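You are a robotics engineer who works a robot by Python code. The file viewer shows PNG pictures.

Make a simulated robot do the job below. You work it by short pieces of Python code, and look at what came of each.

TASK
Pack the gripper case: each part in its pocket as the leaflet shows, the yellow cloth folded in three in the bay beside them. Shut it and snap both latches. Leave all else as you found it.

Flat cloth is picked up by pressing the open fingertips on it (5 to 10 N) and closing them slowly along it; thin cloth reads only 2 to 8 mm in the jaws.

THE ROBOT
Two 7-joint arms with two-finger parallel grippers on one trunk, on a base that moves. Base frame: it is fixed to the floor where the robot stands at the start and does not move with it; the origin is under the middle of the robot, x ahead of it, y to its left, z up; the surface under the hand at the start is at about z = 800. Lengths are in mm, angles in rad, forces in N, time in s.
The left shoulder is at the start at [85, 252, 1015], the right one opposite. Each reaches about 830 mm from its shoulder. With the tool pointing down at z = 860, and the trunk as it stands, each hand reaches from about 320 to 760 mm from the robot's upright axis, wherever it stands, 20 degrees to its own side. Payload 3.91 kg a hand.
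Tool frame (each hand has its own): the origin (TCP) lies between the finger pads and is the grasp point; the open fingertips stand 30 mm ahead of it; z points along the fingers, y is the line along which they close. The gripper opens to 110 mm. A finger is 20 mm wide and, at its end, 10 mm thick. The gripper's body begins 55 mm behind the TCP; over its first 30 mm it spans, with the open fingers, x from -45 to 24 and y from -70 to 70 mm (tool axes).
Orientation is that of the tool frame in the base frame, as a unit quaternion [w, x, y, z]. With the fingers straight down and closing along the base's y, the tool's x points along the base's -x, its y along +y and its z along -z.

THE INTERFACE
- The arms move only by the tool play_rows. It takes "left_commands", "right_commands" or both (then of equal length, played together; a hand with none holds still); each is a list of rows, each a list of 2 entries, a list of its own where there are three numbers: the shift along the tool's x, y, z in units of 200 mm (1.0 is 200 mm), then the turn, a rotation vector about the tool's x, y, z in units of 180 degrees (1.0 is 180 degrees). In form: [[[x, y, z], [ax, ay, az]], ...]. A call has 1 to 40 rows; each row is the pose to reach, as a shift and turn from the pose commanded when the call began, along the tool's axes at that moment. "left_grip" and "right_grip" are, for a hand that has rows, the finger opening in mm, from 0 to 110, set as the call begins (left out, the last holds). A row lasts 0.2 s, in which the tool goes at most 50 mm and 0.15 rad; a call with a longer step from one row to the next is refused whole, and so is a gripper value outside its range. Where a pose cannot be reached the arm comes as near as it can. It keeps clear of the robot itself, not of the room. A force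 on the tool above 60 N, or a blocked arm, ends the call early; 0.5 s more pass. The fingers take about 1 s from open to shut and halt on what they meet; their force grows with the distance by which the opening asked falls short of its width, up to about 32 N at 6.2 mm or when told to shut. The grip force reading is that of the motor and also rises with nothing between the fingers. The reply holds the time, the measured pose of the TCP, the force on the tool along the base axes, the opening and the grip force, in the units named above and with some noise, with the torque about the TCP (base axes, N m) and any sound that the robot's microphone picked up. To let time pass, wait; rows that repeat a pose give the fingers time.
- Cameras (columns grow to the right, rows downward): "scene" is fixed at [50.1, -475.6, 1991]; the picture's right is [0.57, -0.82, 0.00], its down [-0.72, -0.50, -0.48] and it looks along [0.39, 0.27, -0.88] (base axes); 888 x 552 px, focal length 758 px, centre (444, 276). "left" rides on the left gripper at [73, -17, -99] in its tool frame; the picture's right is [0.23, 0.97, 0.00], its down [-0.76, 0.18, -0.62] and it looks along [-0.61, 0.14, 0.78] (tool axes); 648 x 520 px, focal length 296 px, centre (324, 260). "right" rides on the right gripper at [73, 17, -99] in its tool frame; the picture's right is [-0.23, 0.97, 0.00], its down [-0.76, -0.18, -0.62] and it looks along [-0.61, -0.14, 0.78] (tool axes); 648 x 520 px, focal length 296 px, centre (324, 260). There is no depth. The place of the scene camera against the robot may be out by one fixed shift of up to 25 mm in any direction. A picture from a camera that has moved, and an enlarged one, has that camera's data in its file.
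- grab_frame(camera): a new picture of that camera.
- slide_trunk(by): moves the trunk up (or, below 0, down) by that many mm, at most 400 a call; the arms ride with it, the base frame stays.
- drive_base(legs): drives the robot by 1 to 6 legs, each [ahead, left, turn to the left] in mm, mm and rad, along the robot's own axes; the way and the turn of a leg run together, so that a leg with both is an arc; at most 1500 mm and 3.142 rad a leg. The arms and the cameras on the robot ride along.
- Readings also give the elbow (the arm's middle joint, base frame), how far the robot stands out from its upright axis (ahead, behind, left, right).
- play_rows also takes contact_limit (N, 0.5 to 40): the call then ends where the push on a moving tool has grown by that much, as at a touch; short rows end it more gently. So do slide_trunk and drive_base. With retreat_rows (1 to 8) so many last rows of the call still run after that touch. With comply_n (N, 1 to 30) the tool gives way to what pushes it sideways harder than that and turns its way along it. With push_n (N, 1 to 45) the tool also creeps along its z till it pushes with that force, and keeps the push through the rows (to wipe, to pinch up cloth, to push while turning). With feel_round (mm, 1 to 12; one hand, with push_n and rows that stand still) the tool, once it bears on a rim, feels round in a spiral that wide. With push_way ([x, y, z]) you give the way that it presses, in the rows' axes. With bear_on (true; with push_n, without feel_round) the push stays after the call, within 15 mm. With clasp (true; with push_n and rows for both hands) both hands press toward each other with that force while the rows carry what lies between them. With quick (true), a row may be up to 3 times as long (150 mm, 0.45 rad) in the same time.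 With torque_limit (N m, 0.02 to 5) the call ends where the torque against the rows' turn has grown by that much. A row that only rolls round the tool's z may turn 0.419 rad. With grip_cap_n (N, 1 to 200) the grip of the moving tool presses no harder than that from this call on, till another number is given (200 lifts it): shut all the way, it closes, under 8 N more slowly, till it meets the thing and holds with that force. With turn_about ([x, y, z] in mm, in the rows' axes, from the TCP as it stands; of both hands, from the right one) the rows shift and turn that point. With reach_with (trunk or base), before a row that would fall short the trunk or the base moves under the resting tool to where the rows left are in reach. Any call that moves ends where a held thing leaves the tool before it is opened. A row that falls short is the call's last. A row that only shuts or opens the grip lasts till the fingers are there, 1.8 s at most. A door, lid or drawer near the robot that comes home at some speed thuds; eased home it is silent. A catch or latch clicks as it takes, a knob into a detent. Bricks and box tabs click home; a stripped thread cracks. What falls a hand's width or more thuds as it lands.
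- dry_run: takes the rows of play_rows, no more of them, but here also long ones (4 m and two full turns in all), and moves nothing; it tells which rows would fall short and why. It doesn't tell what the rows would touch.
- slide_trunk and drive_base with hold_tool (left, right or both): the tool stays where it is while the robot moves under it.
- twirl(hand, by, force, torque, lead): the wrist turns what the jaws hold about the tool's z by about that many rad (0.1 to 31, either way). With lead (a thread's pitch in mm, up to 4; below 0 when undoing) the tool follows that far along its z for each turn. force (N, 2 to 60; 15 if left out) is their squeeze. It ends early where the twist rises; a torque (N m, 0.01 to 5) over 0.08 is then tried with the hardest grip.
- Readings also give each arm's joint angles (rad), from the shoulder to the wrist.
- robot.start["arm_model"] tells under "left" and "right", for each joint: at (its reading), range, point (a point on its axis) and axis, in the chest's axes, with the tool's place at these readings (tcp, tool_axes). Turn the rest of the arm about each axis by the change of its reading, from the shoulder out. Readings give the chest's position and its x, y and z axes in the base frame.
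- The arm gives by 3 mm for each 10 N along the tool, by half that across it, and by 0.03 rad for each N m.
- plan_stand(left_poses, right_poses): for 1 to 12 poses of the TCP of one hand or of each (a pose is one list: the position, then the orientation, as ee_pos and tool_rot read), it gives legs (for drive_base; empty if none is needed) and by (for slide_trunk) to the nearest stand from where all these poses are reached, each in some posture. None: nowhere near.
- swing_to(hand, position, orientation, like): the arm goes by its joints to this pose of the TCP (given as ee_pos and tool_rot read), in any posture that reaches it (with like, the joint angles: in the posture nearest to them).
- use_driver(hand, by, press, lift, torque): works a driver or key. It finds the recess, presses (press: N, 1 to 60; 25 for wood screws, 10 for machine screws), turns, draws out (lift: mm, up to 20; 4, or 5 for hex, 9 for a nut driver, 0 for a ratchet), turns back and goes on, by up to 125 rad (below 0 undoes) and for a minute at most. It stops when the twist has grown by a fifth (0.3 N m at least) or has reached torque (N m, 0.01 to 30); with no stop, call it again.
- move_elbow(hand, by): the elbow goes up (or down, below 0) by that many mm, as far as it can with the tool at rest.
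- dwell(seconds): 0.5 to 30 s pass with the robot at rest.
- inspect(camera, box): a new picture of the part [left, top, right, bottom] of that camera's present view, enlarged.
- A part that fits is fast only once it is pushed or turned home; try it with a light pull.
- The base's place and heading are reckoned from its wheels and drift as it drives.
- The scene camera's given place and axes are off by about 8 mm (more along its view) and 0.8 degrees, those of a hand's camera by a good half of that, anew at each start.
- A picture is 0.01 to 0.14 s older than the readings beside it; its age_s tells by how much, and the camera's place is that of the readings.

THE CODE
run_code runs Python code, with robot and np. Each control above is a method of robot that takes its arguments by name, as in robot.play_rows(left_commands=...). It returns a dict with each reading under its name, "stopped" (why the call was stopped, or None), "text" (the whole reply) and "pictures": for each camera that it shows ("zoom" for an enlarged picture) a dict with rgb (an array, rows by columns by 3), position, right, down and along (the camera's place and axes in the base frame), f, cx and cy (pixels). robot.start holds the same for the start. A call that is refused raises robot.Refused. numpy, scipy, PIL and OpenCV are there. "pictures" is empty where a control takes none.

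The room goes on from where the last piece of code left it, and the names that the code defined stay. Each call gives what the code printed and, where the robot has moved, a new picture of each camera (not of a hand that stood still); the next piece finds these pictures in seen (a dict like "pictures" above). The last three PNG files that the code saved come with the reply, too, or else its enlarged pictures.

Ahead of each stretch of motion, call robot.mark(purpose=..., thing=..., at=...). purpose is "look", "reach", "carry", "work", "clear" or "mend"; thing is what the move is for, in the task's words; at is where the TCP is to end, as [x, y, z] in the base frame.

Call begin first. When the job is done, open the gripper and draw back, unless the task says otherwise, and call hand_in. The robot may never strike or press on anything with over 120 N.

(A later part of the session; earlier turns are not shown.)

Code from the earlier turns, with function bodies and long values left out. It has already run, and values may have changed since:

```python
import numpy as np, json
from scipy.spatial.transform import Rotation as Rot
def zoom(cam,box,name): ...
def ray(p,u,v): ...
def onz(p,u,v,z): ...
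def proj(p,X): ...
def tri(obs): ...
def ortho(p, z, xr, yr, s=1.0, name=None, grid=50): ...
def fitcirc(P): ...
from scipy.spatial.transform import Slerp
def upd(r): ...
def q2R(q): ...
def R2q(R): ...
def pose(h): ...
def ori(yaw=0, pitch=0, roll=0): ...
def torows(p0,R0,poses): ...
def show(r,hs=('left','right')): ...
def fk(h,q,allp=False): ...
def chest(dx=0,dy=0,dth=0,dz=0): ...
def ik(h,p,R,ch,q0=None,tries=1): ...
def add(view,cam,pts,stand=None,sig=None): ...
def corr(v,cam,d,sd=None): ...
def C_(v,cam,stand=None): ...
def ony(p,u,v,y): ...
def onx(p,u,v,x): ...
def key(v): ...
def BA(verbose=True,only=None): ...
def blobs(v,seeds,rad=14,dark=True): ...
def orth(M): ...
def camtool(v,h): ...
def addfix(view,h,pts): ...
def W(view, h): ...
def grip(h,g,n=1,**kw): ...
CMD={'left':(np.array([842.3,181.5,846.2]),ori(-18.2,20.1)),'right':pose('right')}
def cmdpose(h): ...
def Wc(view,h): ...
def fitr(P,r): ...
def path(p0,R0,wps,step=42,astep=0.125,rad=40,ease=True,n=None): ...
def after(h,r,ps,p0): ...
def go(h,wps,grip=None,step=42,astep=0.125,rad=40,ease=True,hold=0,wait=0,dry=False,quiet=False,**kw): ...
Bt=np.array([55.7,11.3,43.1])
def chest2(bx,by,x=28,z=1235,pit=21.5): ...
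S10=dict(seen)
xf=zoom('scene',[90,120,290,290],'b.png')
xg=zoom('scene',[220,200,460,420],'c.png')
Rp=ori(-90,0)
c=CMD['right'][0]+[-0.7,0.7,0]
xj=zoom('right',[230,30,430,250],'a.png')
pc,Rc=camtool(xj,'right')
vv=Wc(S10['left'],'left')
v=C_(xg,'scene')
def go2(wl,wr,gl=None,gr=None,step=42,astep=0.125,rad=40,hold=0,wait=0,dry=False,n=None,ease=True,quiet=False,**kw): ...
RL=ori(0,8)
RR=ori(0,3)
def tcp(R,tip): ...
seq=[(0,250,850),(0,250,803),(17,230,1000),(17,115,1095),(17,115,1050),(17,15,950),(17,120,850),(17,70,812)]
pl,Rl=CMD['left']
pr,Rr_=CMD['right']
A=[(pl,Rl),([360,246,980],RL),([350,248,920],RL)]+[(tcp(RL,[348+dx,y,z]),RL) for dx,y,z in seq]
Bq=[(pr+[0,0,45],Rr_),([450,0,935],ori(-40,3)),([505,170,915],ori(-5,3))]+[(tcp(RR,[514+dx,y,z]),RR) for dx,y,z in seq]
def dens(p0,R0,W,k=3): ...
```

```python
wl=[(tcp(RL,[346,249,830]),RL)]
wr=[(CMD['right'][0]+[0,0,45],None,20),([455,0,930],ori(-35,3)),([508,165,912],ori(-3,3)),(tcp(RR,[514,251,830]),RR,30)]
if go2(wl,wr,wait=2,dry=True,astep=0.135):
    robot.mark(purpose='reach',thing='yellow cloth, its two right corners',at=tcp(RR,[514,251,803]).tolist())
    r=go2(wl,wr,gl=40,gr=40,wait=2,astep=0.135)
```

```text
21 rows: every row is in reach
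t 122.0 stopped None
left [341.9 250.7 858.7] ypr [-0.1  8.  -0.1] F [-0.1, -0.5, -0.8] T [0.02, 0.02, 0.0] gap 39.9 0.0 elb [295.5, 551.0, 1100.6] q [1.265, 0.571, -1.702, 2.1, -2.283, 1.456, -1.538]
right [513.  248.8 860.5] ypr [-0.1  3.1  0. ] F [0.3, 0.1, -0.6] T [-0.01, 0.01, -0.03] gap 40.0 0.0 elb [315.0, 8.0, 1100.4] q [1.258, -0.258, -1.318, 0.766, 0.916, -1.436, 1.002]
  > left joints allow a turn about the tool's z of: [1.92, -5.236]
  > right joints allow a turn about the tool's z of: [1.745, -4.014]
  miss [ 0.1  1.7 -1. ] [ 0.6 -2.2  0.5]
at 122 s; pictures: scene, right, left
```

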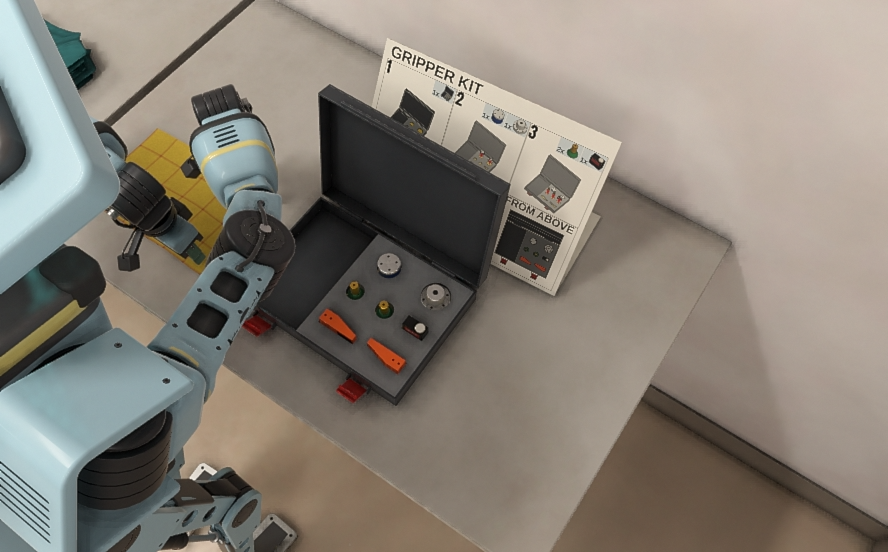

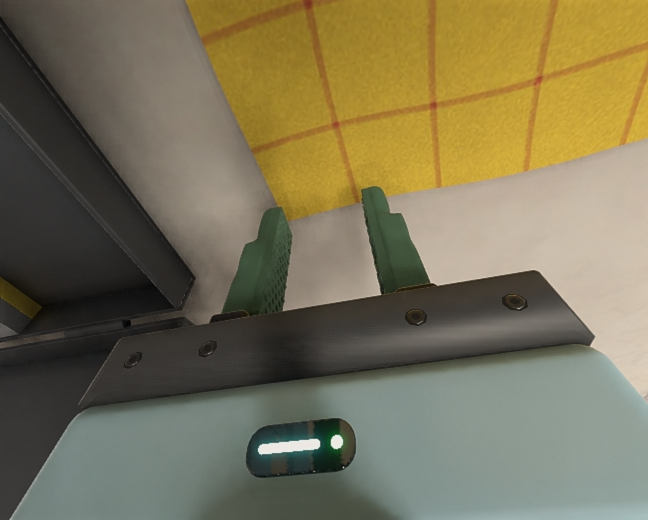

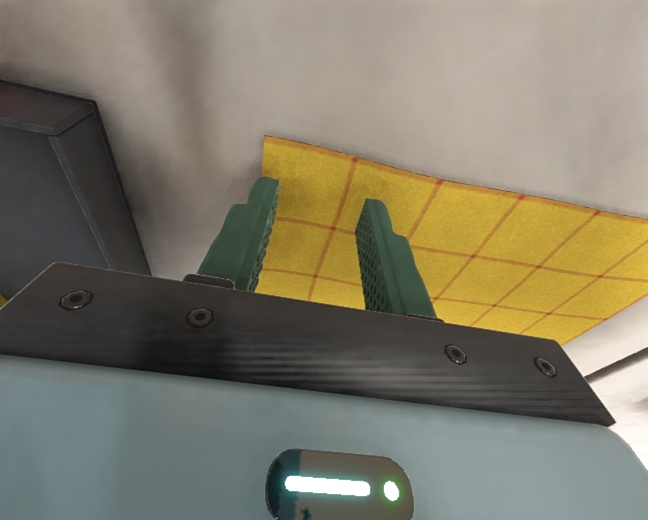

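```python
S12=dict(seen)
vl=Wc(S12['left'],'left'); vr=Wc(S12['right'],'right')
print('L tool',camtool(S12['left'],'left')[0],'R tool',camtool(S12['right'],'right')[0])
for z in (801,803,805):
    print(z,'L',[np.round(onz(vl,u,w,z)[:2],1) for u,w in [(264.5,135.5),(355,159),(441,181),(333,228)]],'R',[np.round(onz(vr,u,w,z)[:2],1) for u,w in [(289,221),(252,151),(203,41),(336,125),(358,202),(434,105)]])
print('case FL bottom (left cam)',onz(vl,96,100,800),'rim',onz(vl,52,134,831),'BL bottom (right cam)',onz(vr,195,279,800),'rim',onz(vr,180,310,831))
```

```text
L tool [340.04741283 249.86039358 859.65653925] R tool [512.79924197 249.33933641 858.72588426]
801 L [array([328.9, 217.4]), array([330.5, 264.5]), array([332.1, 314.1]), array([378.9, 264.6])] R [array([531.2, 222.5]), array([483.1, 216.7]), array([433.2, 214.5]), array([480.5, 263.7]), array([528., 268.]), array([482.6, 313.1])]
803 L [array([328. , 217.6]), array([329.6, 264.1]), array([331., 313.]), array([377.2, 264.2])] R [array([529.9, 223. ]), array([482.4, 217.3]), array([433.1, 215.1]), array([479.9, 263.8]), array([526.8, 267.9]), array([481.9, 312.5])]
805 L [array([327. , 217.9]), array([328.6, 263.7]), array([330. , 311.9]), array([375.6, 263.8])] R [array([528.7, 223.6]), array([481.8, 218. ]), array([433.1, 215.7]), array([479.3, 263.8]), array([525.6, 267.9]), array([481.3, 311.9])]
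case FL bottom (left cam) [330.6215513  139.28359256 800.        ] rim [333.35755669 138.16325453 831.        ] BL bottom (right cam) [565.03727333 137.26538808 800.        ] rim [563.61176803 137.2630642  831.        ]
at 122 s; pictures: none, as the robot has not moved
```

```python
robot.mark(purpose='reach',thing='yellow cloth, its two right corners',at=tcp(RR,[514,254,803]).tolist())
r=go2([(tcp(RL,[347.5,250,808]),RL)],[(tcp(RR,[514,254.5,807]),RR)],step=12)
Z=[[[0,0,0],[0,0,0]]]
r=upd(robot.play_rows(left_commands=Z*6,right_commands=Z*6,push_n=7)); show(r)
```

```text
t 123.8 stopped None
left [341.7 248.5 837.1] ypr [-0.1  8.  -0.1] F [0.6, 1.2, 0.6] T [0.03, 0.0, 0.0] gap 39.9 0.1 elb [288.8, 550.9, 1090.8] q [1.234, 0.56, -1.724, 2.046, -2.321, 1.412, -1.552]
right [513.2 255.  836.8] ypr [-0.1  3.1  0.1] F [0.4, -0.6, 0.2] T [-0.02, 0.0, -0.01] gap 40.0 0.0 elb [316.7, 23.8, 1110.3] q [1.314, -0.307, -1.541, 0.63, 1.134, -1.295, 0.993]
  > left joints allow a turn about the tool's z of: [1.92, -5.236]
  > right joints allow a turn about the tool's z of: [0.349, -4.014]
  miss [-1.6 -1.5 -0.6] [ 0.8  0.5 -0.2]
t 125.2 stopped None
left [345.  249.8 832.1] ypr [-0.1  7.9 -0.1] F [-0.8, 1.3, 9.7] T [0.07, 0.07, 0.03] gap 39.9 0.0 elb [290.5, 551.0, 1087.9] q [1.227, 0.557, -1.726, 2.028, -2.325, 1.4, -1.559]
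right [514.3 253.6 832.1] ypr [-0.1  3.  -0.1] F [2.2, -0.6, 7.4] T [-0.16, 0.01, 0.0] gap 40.1 0.5 elb [312.2, 30.5, 1109.4] q [1.306, -0.328, -1.541, 0.583, 1.129, -1.283, 0.97]
  > left joints allow a turn about the tool's z of: [1.92, -5.236]
  > right joints allow a turn about the tool's z of: [1.047, -4.014]
at 125 s; pictures: scene, right, left
```

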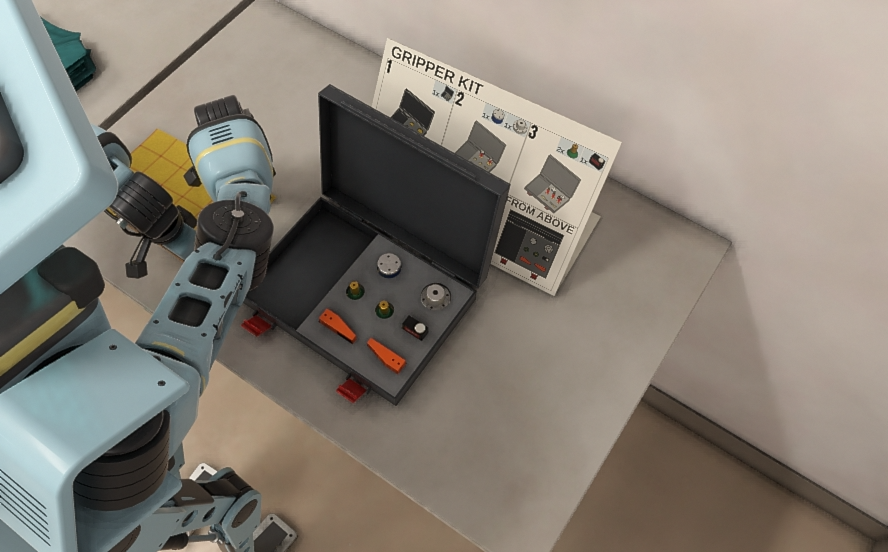

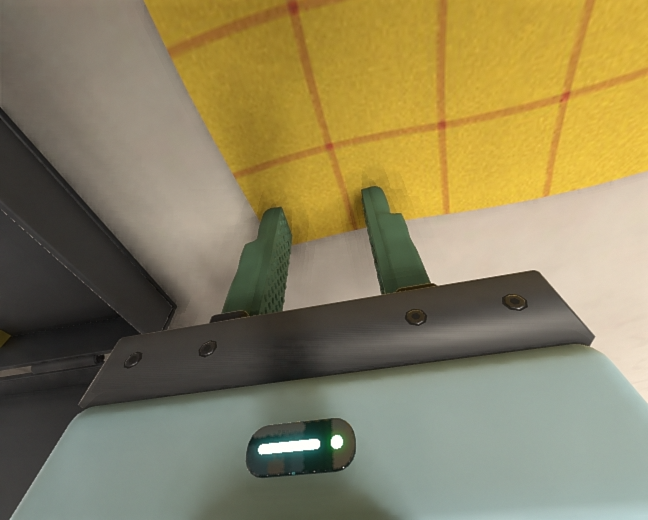

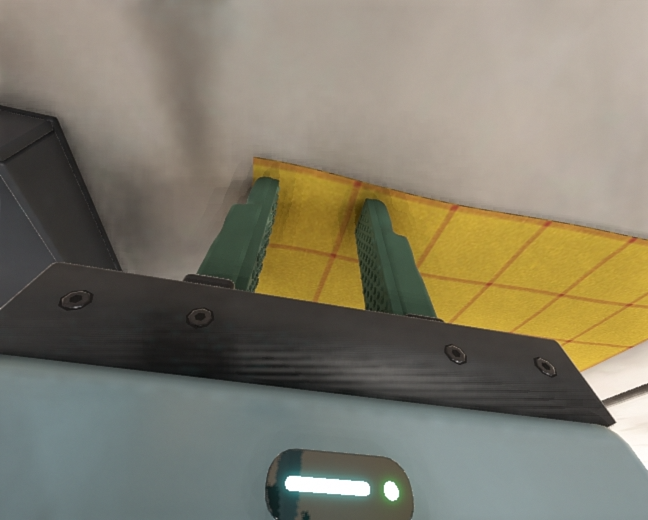

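```python
robot.mark(purpose='work',thing='yellow cloth, pinching its right edge',at=[514,254,832])
ZR=[[[0,0,0],[0.5/180,0,0]]]
r=upd(robot.play_rows(left_commands=Z*10,right_commands=ZR*10,left_grip=0,right_grip=0,grip_cap_n=7,push_n=7)); show(r)
a1=zoom('left',[220,110,420,290],'a.png'); a2=zoom('right',[220,110,420,290],'b.png')
```

```text
t 127.7 stopped None
left [345.4 249.8 832.1] ypr [-0.1  8.3 -0.2] F [-0.1, -0.3, 7.1] T [-0.01, 0.05, 0.01] gap 8.1 14.0 elb [288.3, 547.4, 1087.5] q [1.227, 0.559, -1.726, 2.03, -2.328, 1.396, -1.56]
right [514.6 254.1 832.2] ypr [ 0.2  3.1 -0.4] F [-0.3, -1.0, 7.2] T [-0.04, 0.04, 0.01] gap 8.0 13.9 elb [311.6, 30.5, 1114.4] q [1.307, -0.335, -1.539, 0.569, 1.127, -1.285, 0.962]
  > left joints allow a turn about the tool's z of: [1.92, -5.236]
  > right joints allow a turn about the tool's z of: [0.0, -3.84]
at 128 s; pictures: scene, right, left, a.png, b.png
```

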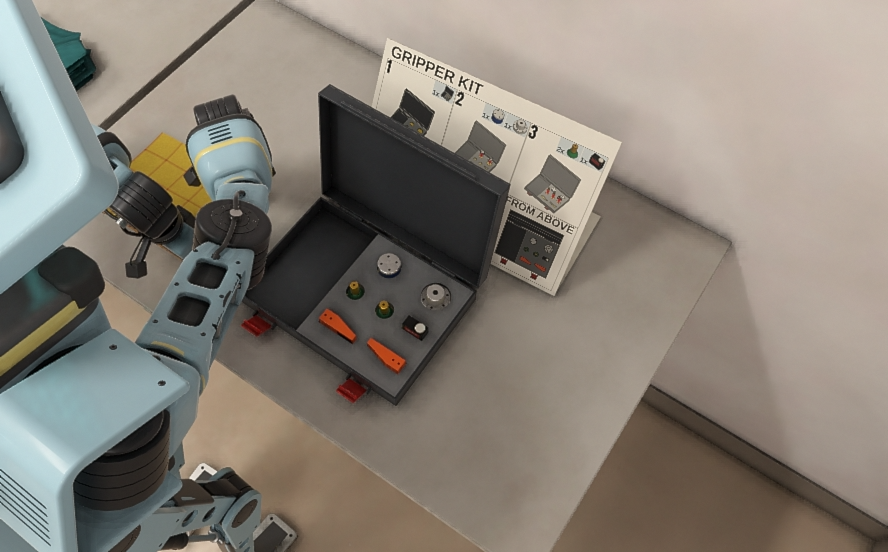

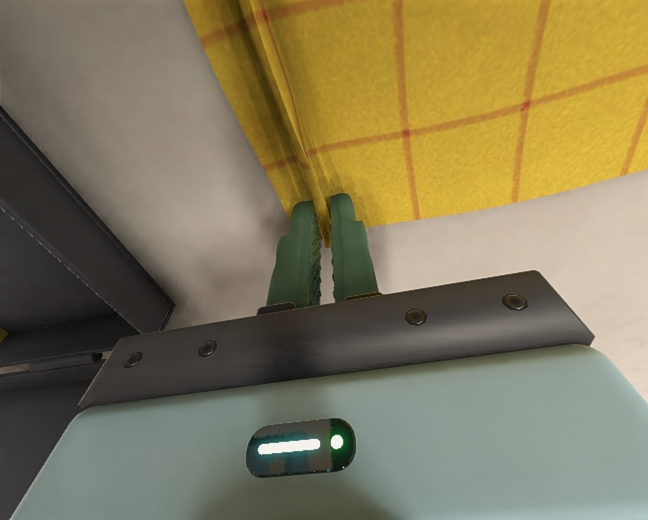

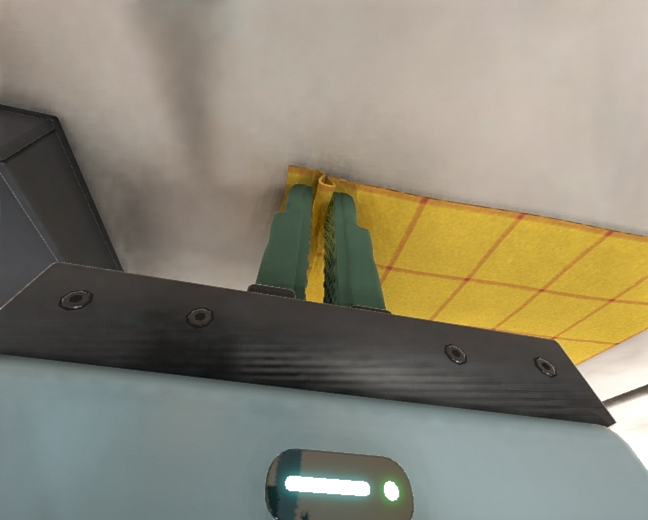

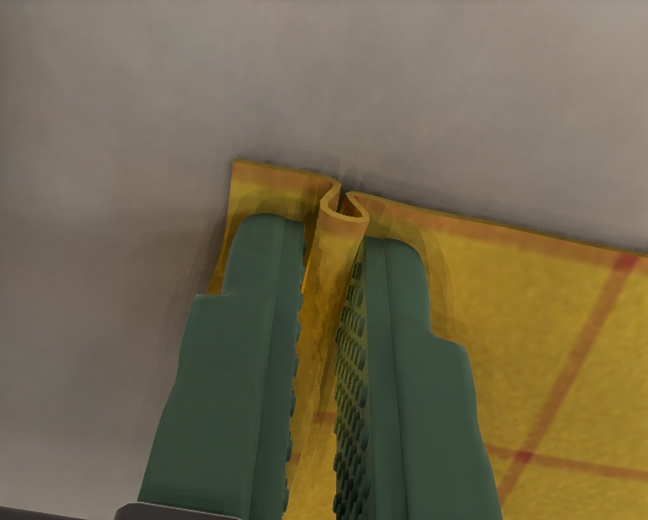

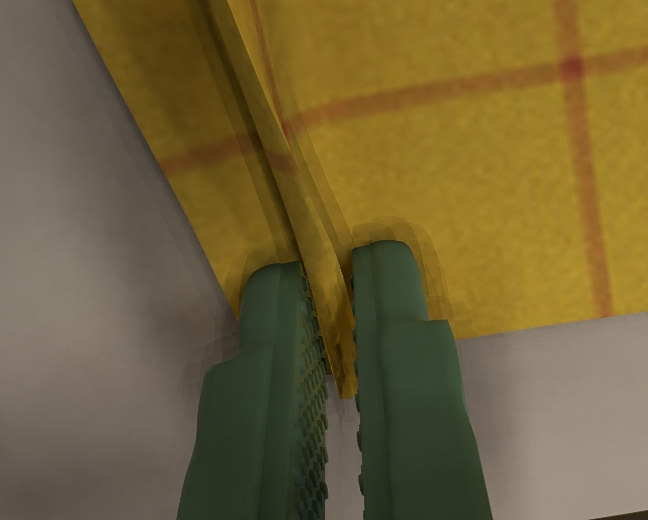

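```python
r=upd(robot.play_rows(left_commands=Z*2,right_commands=Z*2,left_grip=0,right_grip=0,grip_cap_n=25)); show(r)
RL=ori(0,8); RR=ori(0,3,-0.5)
CMD['left']=(pose('left')[0]+[0,0,-2],RL); CMD['right']=(pose('right')[0]+[0,0,-2],RR)
XL,XR=349.5,516.0
def both(pts,dxs=None):
    wl=[];wr=[]
    for p in pts:
        dx,y,z=p[:3]; e=tuple(p[3:])
        wl.append((tcp(RL,[XL+dx,y,z]),RL)+e); wr.append((tcp(RR,[XR+dx,y+2,z]),RR)+e)
    return wl,wr
wl,wr=both([(0,251,830,14),(6,240,980,30),(14,205,1085,22),(18,140,1102,18),(18,118,1098,10)])
if go2(wl,wr,dry=True):
    robot.mark(purpose='carry',thing='yellow cloth',at=wr[-1][0].tolist())
    r=go2(wl,wr,hold=2)
```

```text
t 128.3 stopped None
left [345.3 249.4 832.1] ypr [-0.2  8.1  0. ] F [1.2, -1.4, 7.1] T [0.01, 0.03, -0.03] gap 7.6 23.0 elb [290.2, 547.5, 1089.4] q [1.229, 0.555, -1.728, 2.028, -2.325, 1.403, -1.559]
right [514.5 254.  832.2] ypr [-0.1  3.1 -0.1] F [0.7, 0.9, 6.9] T [0.0, -0.02, 0.0] gap 7.0 24.0 elb [311.9, 32.3, 1111.3] q [1.306, -0.33, -1.539, 0.583, 1.124, -1.285, 0.974]
  > left joints allow a turn about the tool's z of: [1.92, -5.236]
  > right joints allow a turn about the tool's z of: [0.0, -3.84]
21 rows: every row is in reach
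t 128.9 stopped stopped in row 1 (right hand): the arm was blocked (arm near the robot's body); the commanded pose is now the measured one
left [344.  248.1 833.2] ypr [-0.2  8.1  0.1] F [-0.1, 0.1, -0.4] T [-0.01, 0.02, -0.01] gap 7.5 22.1 elb [291.0, 549.4, 1089.4] q [1.23, 0.553, -1.726, 2.032, -2.323, 1.408, -1.557]
right [514.  255.  832.8] ypr [-0.3  3.1 -0.3] F [0.5, -0.3, -0.7] T [0.0, 0.03, 0.04] gap 6.9 23.2 elb [313.0, 29.8, 1110.4] q [1.309, -0.328, -1.538, 0.586, 1.124, -1.29, 0.977]
  > left joints allow a turn about the tool's z of: [1.92, -5.236]
  > right joints allow a turn about the tool's z of: [1.047, -4.014]
  > stops so far: 1
  > stopped in row 1 (right hand): the arm was blocked (arm near the robot's body); the commanded pose is now the measured one
  miss [ -19.3  130.1 -294.5] [ -18.4  134.7 -295.2]
  (command reset to the reading)
  (command reset to the reading)
at 129 s; pictures: scene
```

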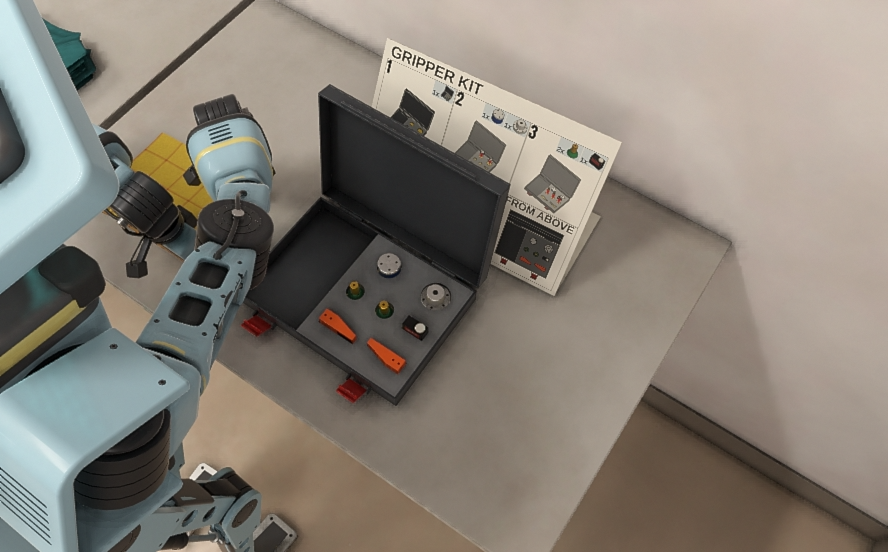

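```python
wl,wr=both([(0,232,822,16),(6,212,980,30),(14,190,1085,22),(18,140,1102,18),(18,118,1098,10)])
if go2(wl,wr,dry=True):
    robot.mark(purpose='carry',thing='yellow cloth',at=wr[-1][0].tolist())
    r=go2(wl,wr,hold=2)
```

```text
20 rows: every row is in reach
t 133.6 stopped None
left [ 365.3  120.2 1126.7] ypr [-0.2  8.   0.1] F [1.3, 0.0, 0.1] T [0.0, 0.0, -0.01] gap 7.0 26.4 elb [366.3, 425.1, 1281.8] q [1.873, 0.168, -1.459, 1.92, -1.564, 1.682, -1.395]
right [ 531.1  119.8 1126.7] ypr [ 0.2  3.1 -0.4] F [-0.6, 1.1, -0.1] T [0.01, -0.01, 0.01] gap 6.9 22.9 elb [370.5, -140.0, 1245.5] q [1.749, 0.19, -1.323, 1.344, 1.443, -1.787, 1.127]
  > left joints allow a turn about the tool's z of: [1.571, -4.363]
  > right joints allow a turn about the tool's z of: [1.92, -4.014]
  > stops so far: 1
  miss [ 2.   2.2 -1. ] [-1.3 -0.5 -1.3]
at 134 s; pictures: scene, right, left
```

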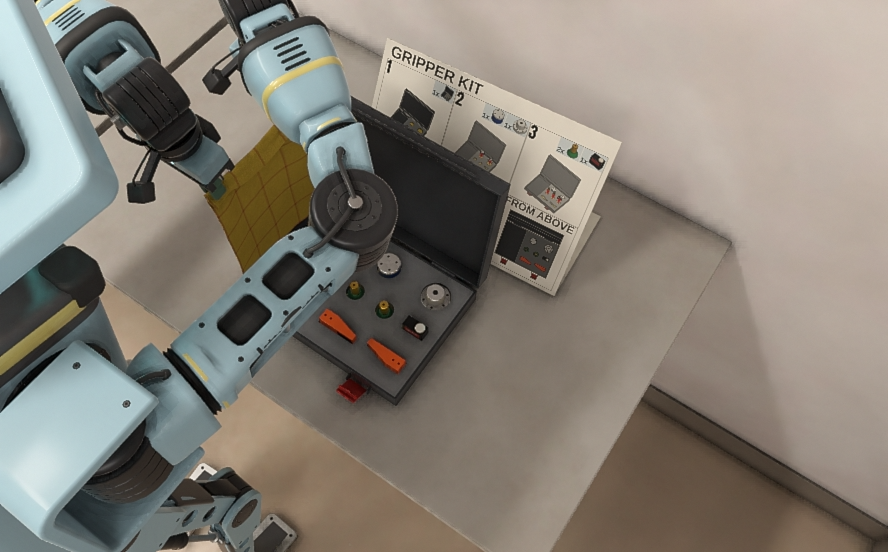

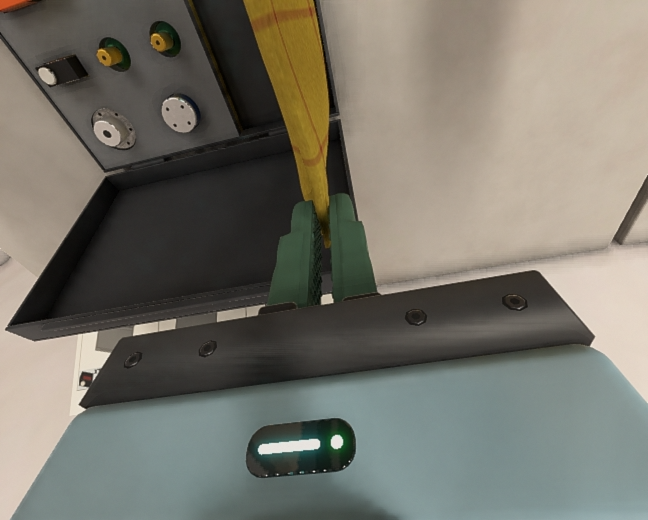

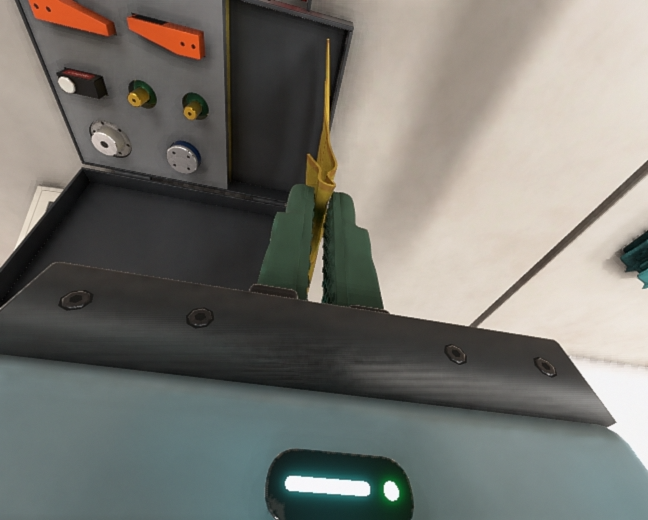

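```python
S13=dict(seen)
b1=zoom('left',[215,0,395,200],'a.png'); b2=zoom('right',[220,0,400,230],'b.png'); b3=zoom('scene',[190,110,330,290],'c.png')
```

```text
at 134 s; pictures: a.png, b.png, c.png
```

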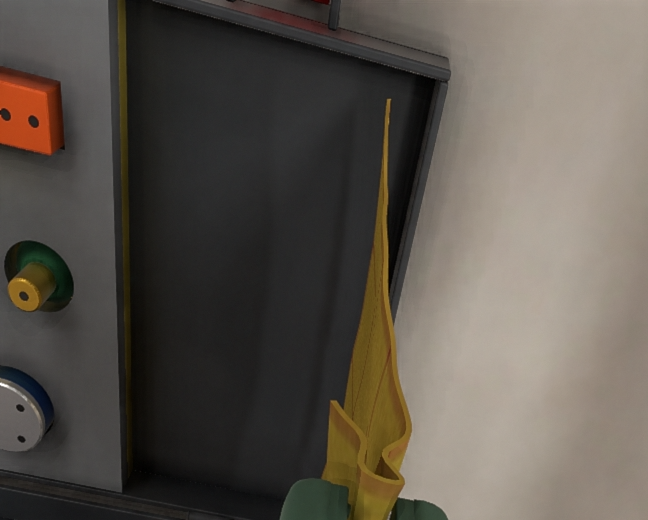

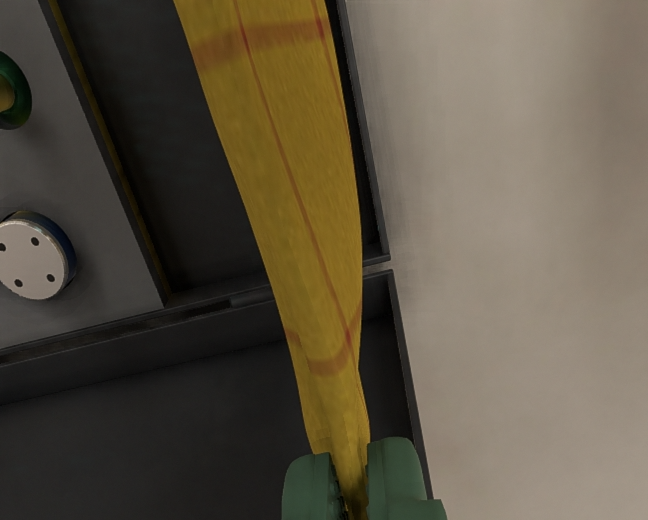

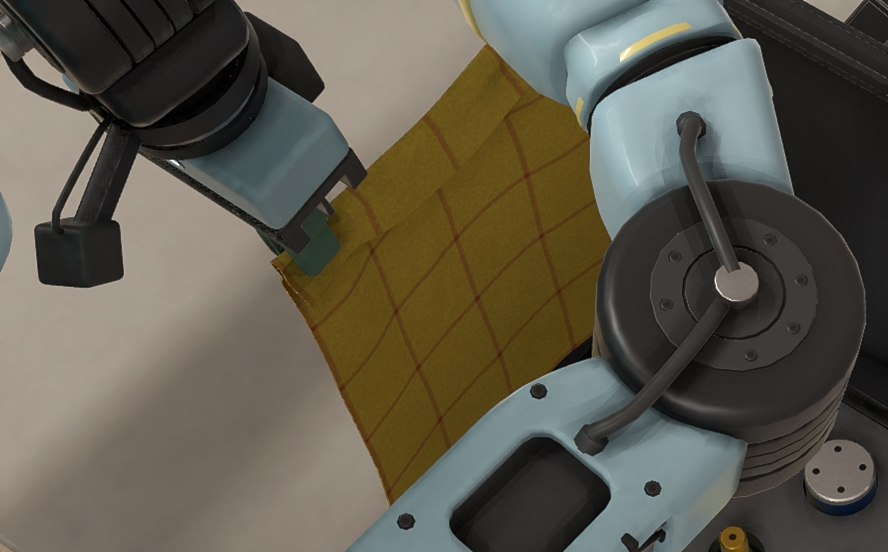

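```python
v=Wc(b1,'left'); print(camtool(b1,'left')[0])
for z in (840,845,850): print(z,np.round(onz(v,389,99,z),1))
print('inner FL',onz(v,437,80,831),'left wall',onz(v,392,280,831),'foam edge',onz(v,110,20,830),onz(v,123,492,830))
v=Wc(b2,'right'); print('R: inner BL',onz(v,382,256,831),'foam BL',onz(v,163,307,830))
v=C_(b3,'scene'); print('scene lines on near edge',[np.round(ony(v,u,w,118),1) for u,w in [(313,330),(340,391),(365,444),(389,497)]],'lower edge',ony(v,575,350,116))
```

```text
[ 363.90259578  119.41239972 1127.52318217]
840 [345.1 116.5 840. ]
845 [344.3 116.3 845. ]
850 [343.4 116.2 850. ]
inner FL [336.42882177 133.91977362 831.        ] left wall [413.18385414 133.856962   831.        ] foam edge [346.23403288   6.50810947 830.        ] [561.78564817   7.97384512 830.        ]
R: inner BL [562.89376216 132.81656712 831.        ] foam BL [561.87825781   3.9705236  830.        ]
scene lines on near edge [array([ 353.6,  118. , 1045.1]), array([352.7, 118. , 991.2]), array([352.6, 118. , 939.3]), array([352. , 118. , 883.9])] lower edge [495.0463437  116.         846.21538595]
at 134 s; pictures: none, as the robot has not moved
```

```python
RL=ori(0,11); RR=ori(0,7,-0.5); XL,XR=369.3,538.3
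def both(pts):
    wl=[];wr=[]
    for p in pts:
        y,z=p[:2]; e=tuple(p[2:])
        wl.append((tcp(RL,[XL,y-1,z]),RL)+e); wr.append((tcp(RR,[XR,y+1,z]),RR)+e)
    return wl,wr
wl,wr=both([(123,1061,10),(105,1047,10),(22,967,12)])
if go2(wl,wr,dry=True,rad=5):
    robot.mark(purpose='work',thing='yellow cloth, first third into the bay',at=wr[-1][0].tolist())
    r=go2(wl,wr,rad=5)
    b4=zoom('left',[230,0,470,220],'a.png'); b5=zoom('right',[230,0,470,240],'b.png')
```

```text
18 rows: every row is in reach
t 138.0 stopped None
left [364.7  21.  995.8] ypr [-0.2 10.9  0.1] F [-0.1, 0.6, 0.6] T [0.01, -0.01, 0.01] gap 7.0 27.0 elb [361.2, 326.6, 1212.3] q [1.682, -0.127, -1.686, 1.642, -1.847, 1.515, -1.353]
right [534.8  22.1 996.6] ypr [ 0.5  7.  -0.4] F [-0.4, -0.1, -0.5] T [-0.02, 0.04, 0.01] gap 6.9 23.0 elb [338.5, -231.9, 1176.4] q [1.531, 0.482, -1.422, 1.574, 1.253, -1.557, 1.066]
  > left joints allow a turn about the tool's z of: [1.571, -4.538]
  > right joints allow a turn about the tool's z of: [2.269, -4.014]
  > stops so far: 1
  miss [ 1.1  0.  -0.6] [ 0.2 -1.2 -0.2]
at 138 s; pictures: scene, right, left, a.png, b.png
```

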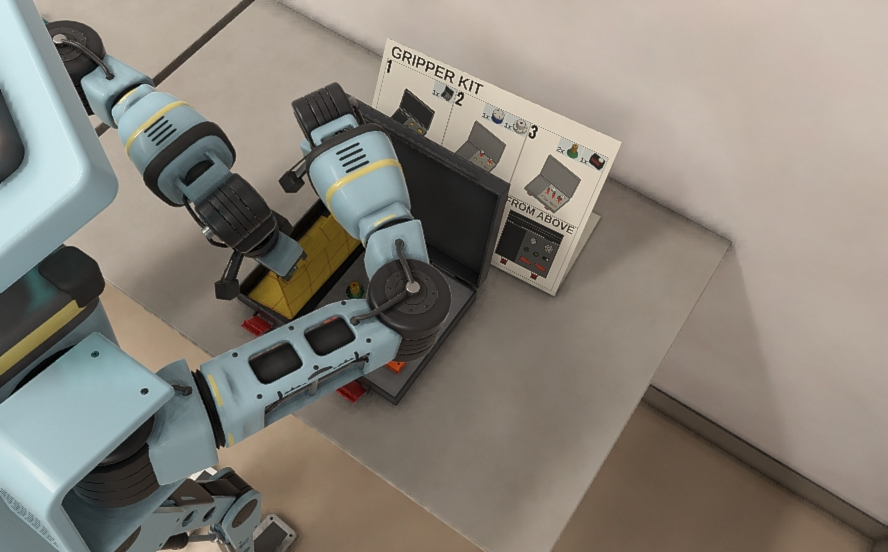

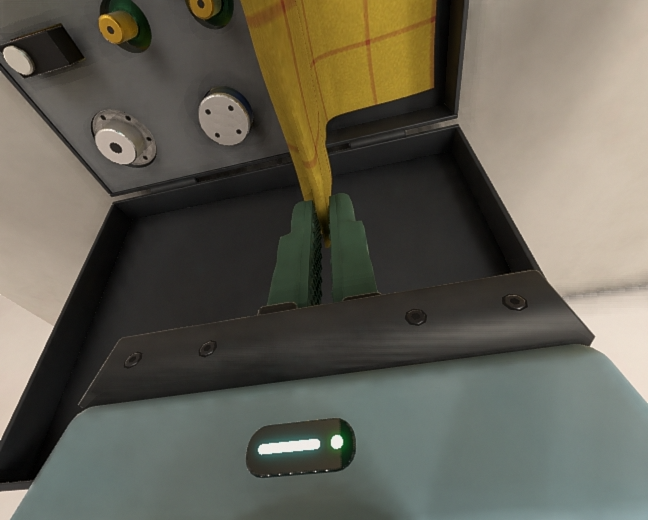

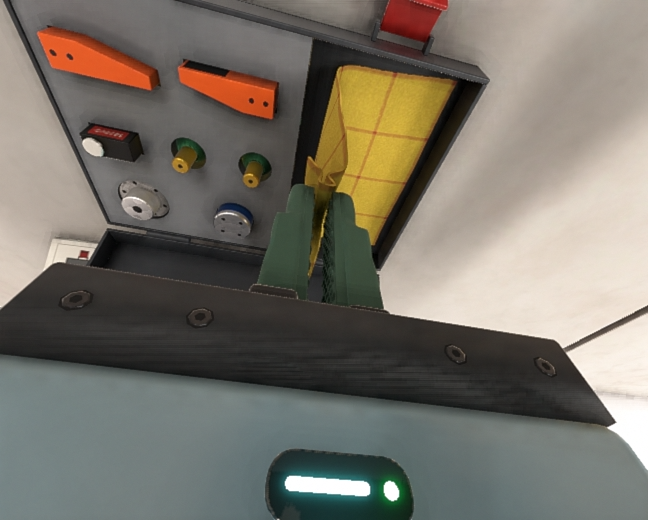

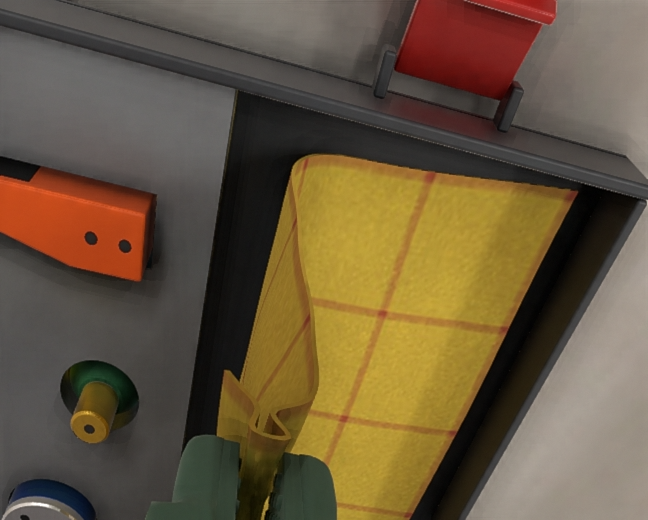

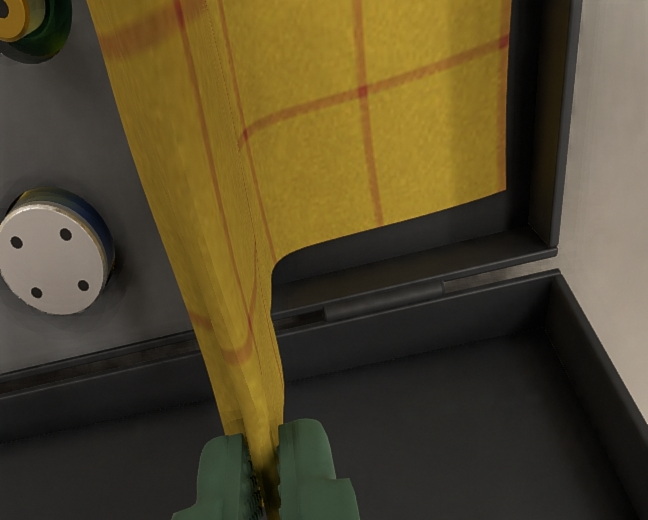

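```python
v=Wc(b4,'left')
print('L end',[np.round(onz(v,u,w,805.5),1) for u,w in [(578,190),(508,330),(456,433)]],'line50',[np.round(onz(v,u,w,805.5),1) for u,w in [(431,173),(383,314)]],'line100',[np.round(onz(v,307,156,z),1) for z in (810,815,820)],'strand',np.round(onz(v,291,178,835),1))
print('walls',onz(v,236,90,830),onz(v,640,202,831))
v=Wc(b5,'right')
print('R end',[np.round(onz(v,u,w,805.5),1) for u,w in [(506,189),(509,40)]],'line50',[np.round(onz(v,u,w,805.5),1) for u,w in [(380,224),(364,91)]],'line100',[np.round(onz(v,274,264,z),1) for z in (810,815,820)],'corner',onz(v,552,250,831))
```

```text
L end [array([344.4, 125. , 805.5]), array([396.3, 125.5, 805.5]), array([446.5, 125.6, 805.5])] line50 [array([350.8,  73.6, 805.5]), array([401.6,  74.5, 805.5])] line100 [array([354.2,  30.4, 810. ]), array([352.8,  30. , 815. ]), array([351.4,  29.6, 820. ])] strand [354.1  25.1 835. ]
walls [337.06281124   4.17626333 830.        ] [337.05140208 134.94657482 831.        ]
R end [array([546.4, 121.8, 805.5]), array([498.1, 120.8, 805.5])] line50 [array([548. ,  70.8, 805.5]), array([501.4,  69.4, 805.5])] line100 [array([552. ,  24.6, 810. ]), array([550.2,  24.8, 815. ]), array([548.3,  25. , 820. ])] corner [563.87821771 132.96146401 831.        ]
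at 138 s; pictures: none, as the robot has not moved
```

```python
wl,wr=both([(60,932,12),(124,867,12)])
if go2(wl,wr,dry=True,rad=5):
    robot.mark(purpose='work',thing='yellow cloth, second third',at=wr[-1][0].tolist())
    r=go2(wl,wr,rad=5)
    b6=zoom('left',[130,40,400,280],'a.png'); b7=zoom('right',[120,0,400,280],'b.png')
```

```text
14 rows: every row is in reach
t 141.3 stopped None
left [363.4 122.6 896.2] ypr [-0.2 10.9  0. ] F [0.9, -0.4, 0.8] T [0.01, 0.0, 0.0] gap 7.0 26.8 elb [364.5, 418.1, 1169.0] q [1.562, 0.143, -1.876, 1.855, -2.058, 1.36, -1.319]
right [534.4 124.9 895.2] ypr [ 0.5  7.  -0.5] F [-0.3, -0.2, -0.2] T [0.0, 0.01, 0.01] gap 6.9 22.8 elb [349.1, -129.6, 1128.2] q [1.401, 0.171, -1.513, 1.265, 1.115, -1.41, 1.115]
  > left joints allow a turn about the tool's z of: [1.92, -5.061]
  > right joints allow a turn about the tool's z of: [2.269, -4.189]
  > stops so far: 1
  miss [-0.2 -0.4 -0.2] [-0.2 -0.4 -1.6]
at 141 s; pictures: scene, right, left, a.png, b.png
```

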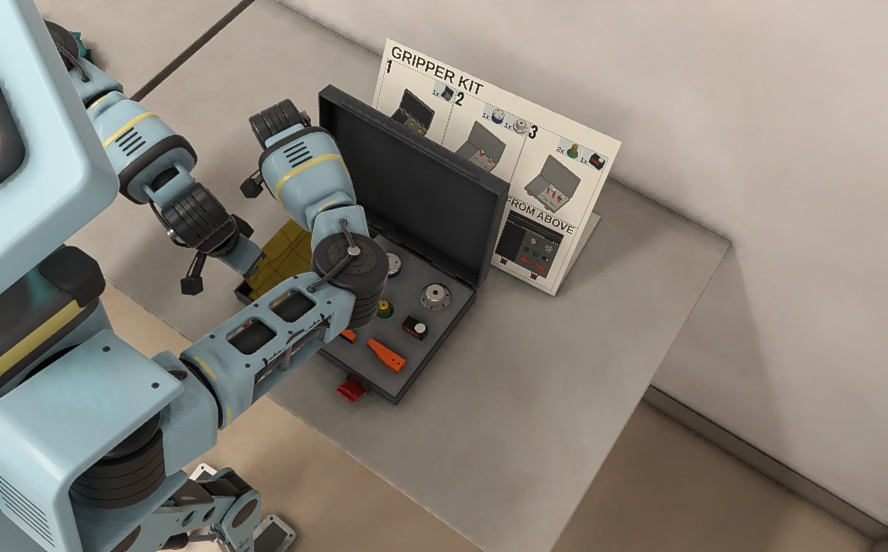

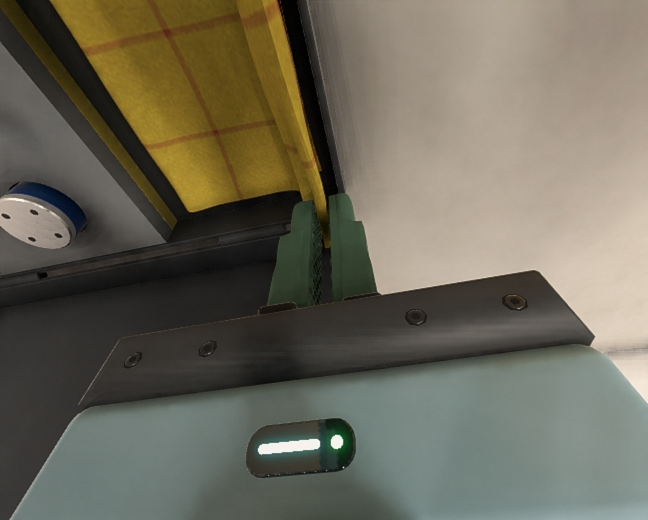

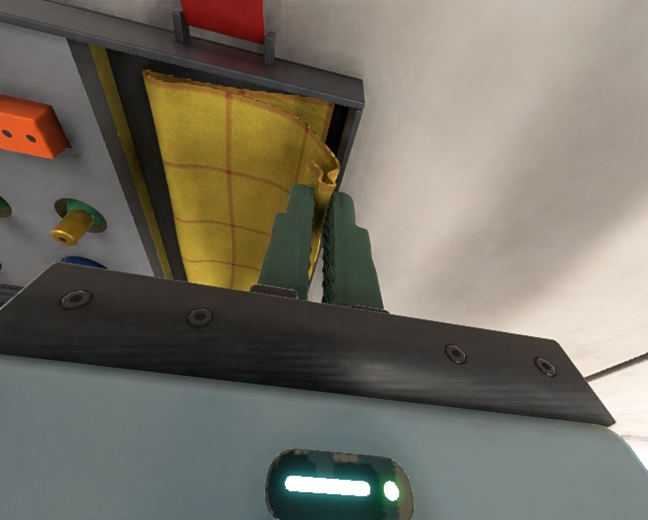

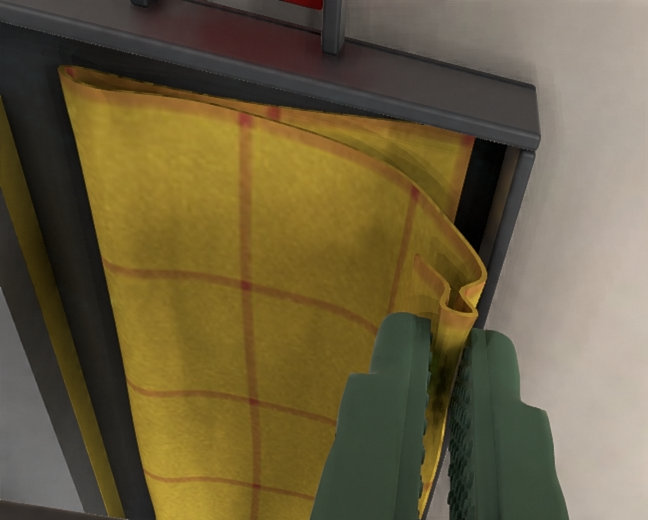

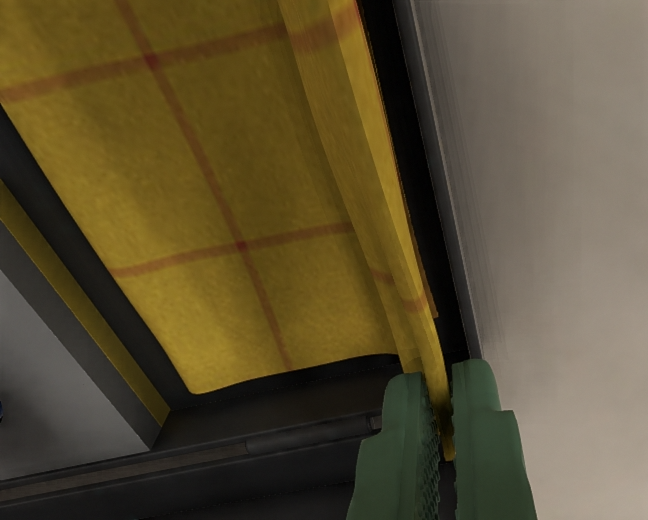

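```python
v=Wc(b6,'left')
print('crease',[np.round(onz(v,u,w,810),1) for u,w in [(59,72),(104,264),(127,385)]],'line150',np.round(onz(v,246,119,810),1),np.round(onz(v,246,286,810),1),'line50',np.round(onz(v,273,114,806),1),'end',np.round(onz(v,474,140,806),1))
print('line200',[np.round(onx(v,414,190,x),1) for x in (349,352,355)])
v=Wc(b7,'right')
print('crease',[np.round(onz(v,u,w,810),1) for u,w in [(192,392),(110,272),(0,105)]],'line150',np.round(onz(v,288,368,810),1),np.round(onz(v,241,245,810),1),'end',np.round(onz(v,438,316,806),1))
```

```text
crease [array([352.4,  23.9, 810. ]), array([404.3,  24.7, 810. ]), array([453.7,  23.5, 810. ])] line150 [352.9  67.5 810. ] [401.9  66.3 810. ] line50 [351.9  73.2 806. ] end [346.4 124.1 806. ]
line200 [array([349. , 111. , 834.5]), array([352. , 111.1, 828.3]), array([355. , 111.1, 822.1])]
crease [array([551.7,  23.7, 810. ]), array([501.8,  23.2, 810. ]), array([454.4,  23.8, 810. ])] line150 [550.1  64.7 810. ] [503.4  69.1 810. ] end [544.4 124.9 806. ]
at 141 s; pictures: none, as the robot has not moved
```

```python
wl,wr=both([(121,853,7),(96,841,9),(70,833,9),(71,819,6)])
if go2(wl,wr,dry=True,rad=6):
    robot.mark(purpose='work',thing='yellow cloth, last third',at=wr[-1][0].tolist())
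    r=go2(wl,wr,rad=6)
    b8=zoom('left',[180,90,460,320],'a.png'); b9=zoom('right',[130,0,460,300],'b.png')
```

```text
13 rows: every row is in reach
t 144.4 stopped None
left [363.9  71.5 847.9] ypr [-0.2 11.   0.1] F [0.7, -1.0, 0.2] T [-0.01, -0.01, 0.0] gap 7.0 26.4 elb [352.5, 363.1, 1136.3] q [1.459, -0.028, -1.915, 1.614, -2.101, 1.306, -1.342]
right [535.   71.1 847.3] ypr [ 0.5  7.  -0.5] F [-0.6, 0.0, 0.0] T [-0.02, -0.01, 0.0] gap 6.9 22.9 elb [336.2, -171.2, 1107.1] q [1.333, 0.284, -1.546, 1.288, 1.084, -1.311, 1.058]
  > left joints allow a turn about the tool's z of: [1.745, -4.887]
  > right joints allow a turn about the tool's z of: [2.443, -4.189]
  > stops so far: 1
  miss [ 0.3  1.5 -0.5] [ 0.4 -1.2 -1.5]
at 144 s; pictures: scene, right, left, a.png, b.png
```

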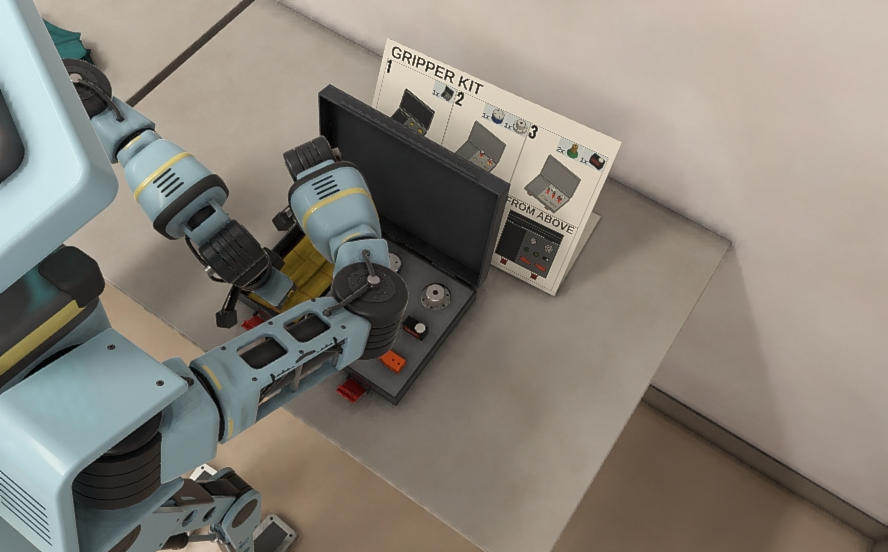

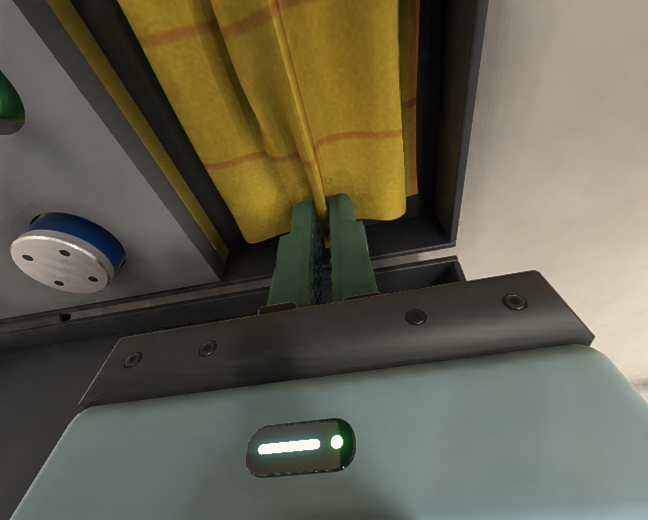

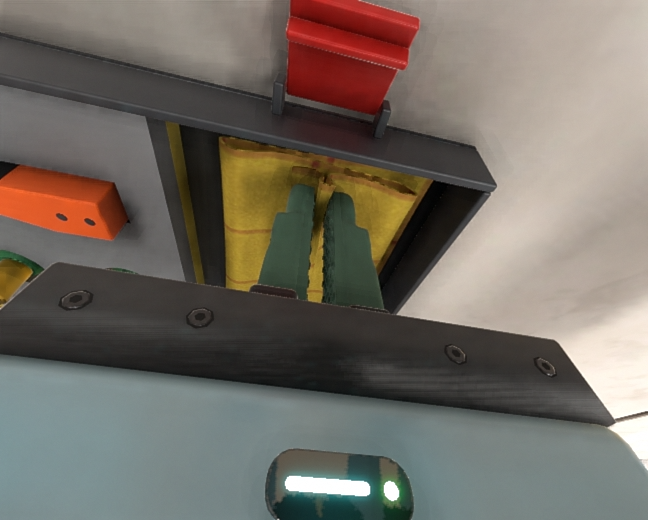

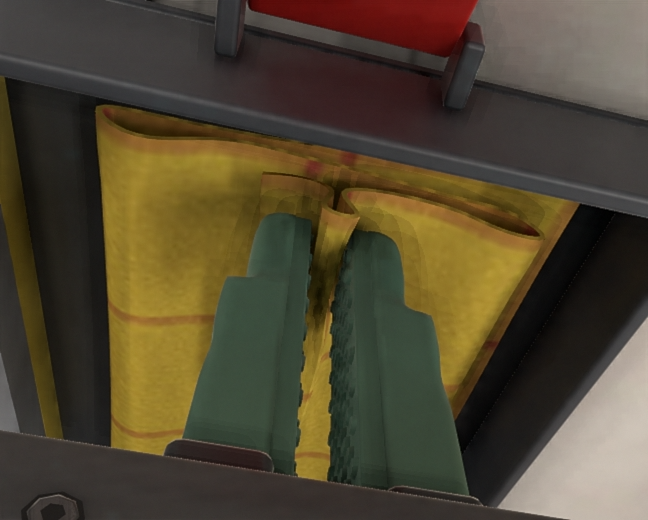

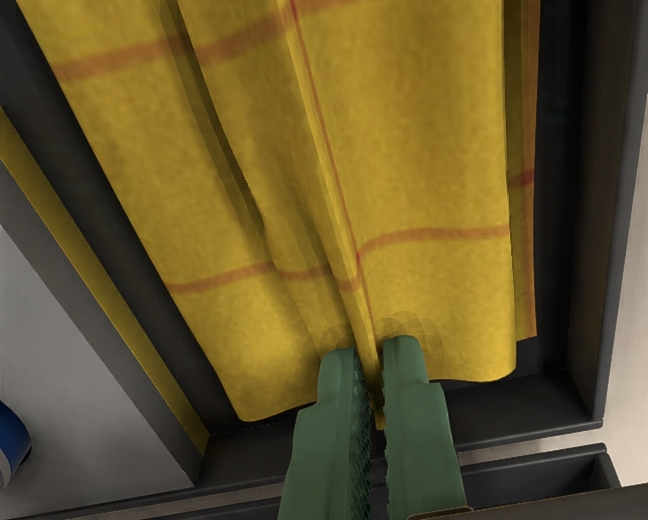

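```python
wl,wr=both([(57,818,5)])
robot.mark(purpose='clear',thing='yellow cloth',at=wr[-1][0].tolist())
r=go2(wl,wr,gl=36,gr=36)
c1=zoom('left',[180,90,460,320],'a.png'); c2=zoom('right',[130,0,460,300],'b.png')
```

```text
t 145.7 stopped None
left [363.1  57.1 847.1] ypr [-0.2 11.   0.1] F [0.0, 0.7, -0.3] T [0.01, 0.02, 0.02] gap 36.1 0.0 elb [349.6, 349.1, 1131.7] q [1.452, -0.068, -1.911, 1.569, -2.093, 1.307, -1.351]
right [535.5  58.3 845.4] ypr [ 0.5  7.  -0.4] F [0.1, 0.3, -0.4] T [-0.01, 0.01, 0.0] gap 36.0 0.1 elb [333.3, -181.5, 1110.7] q [1.33, 0.319, -1.543, 1.309, 1.084, -1.307, 1.044]
  > left joints allow a turn about the tool's z of: [1.745, -4.887]
  > right joints allow a turn about the tool's z of: [2.443, -4.014]
  > stops so far: 1
  miss [-0.5  1.1 -0.3] [ 0.9  0.  -2.4]
at 146 s; pictures: scene, right, left, a.png, b.png
```

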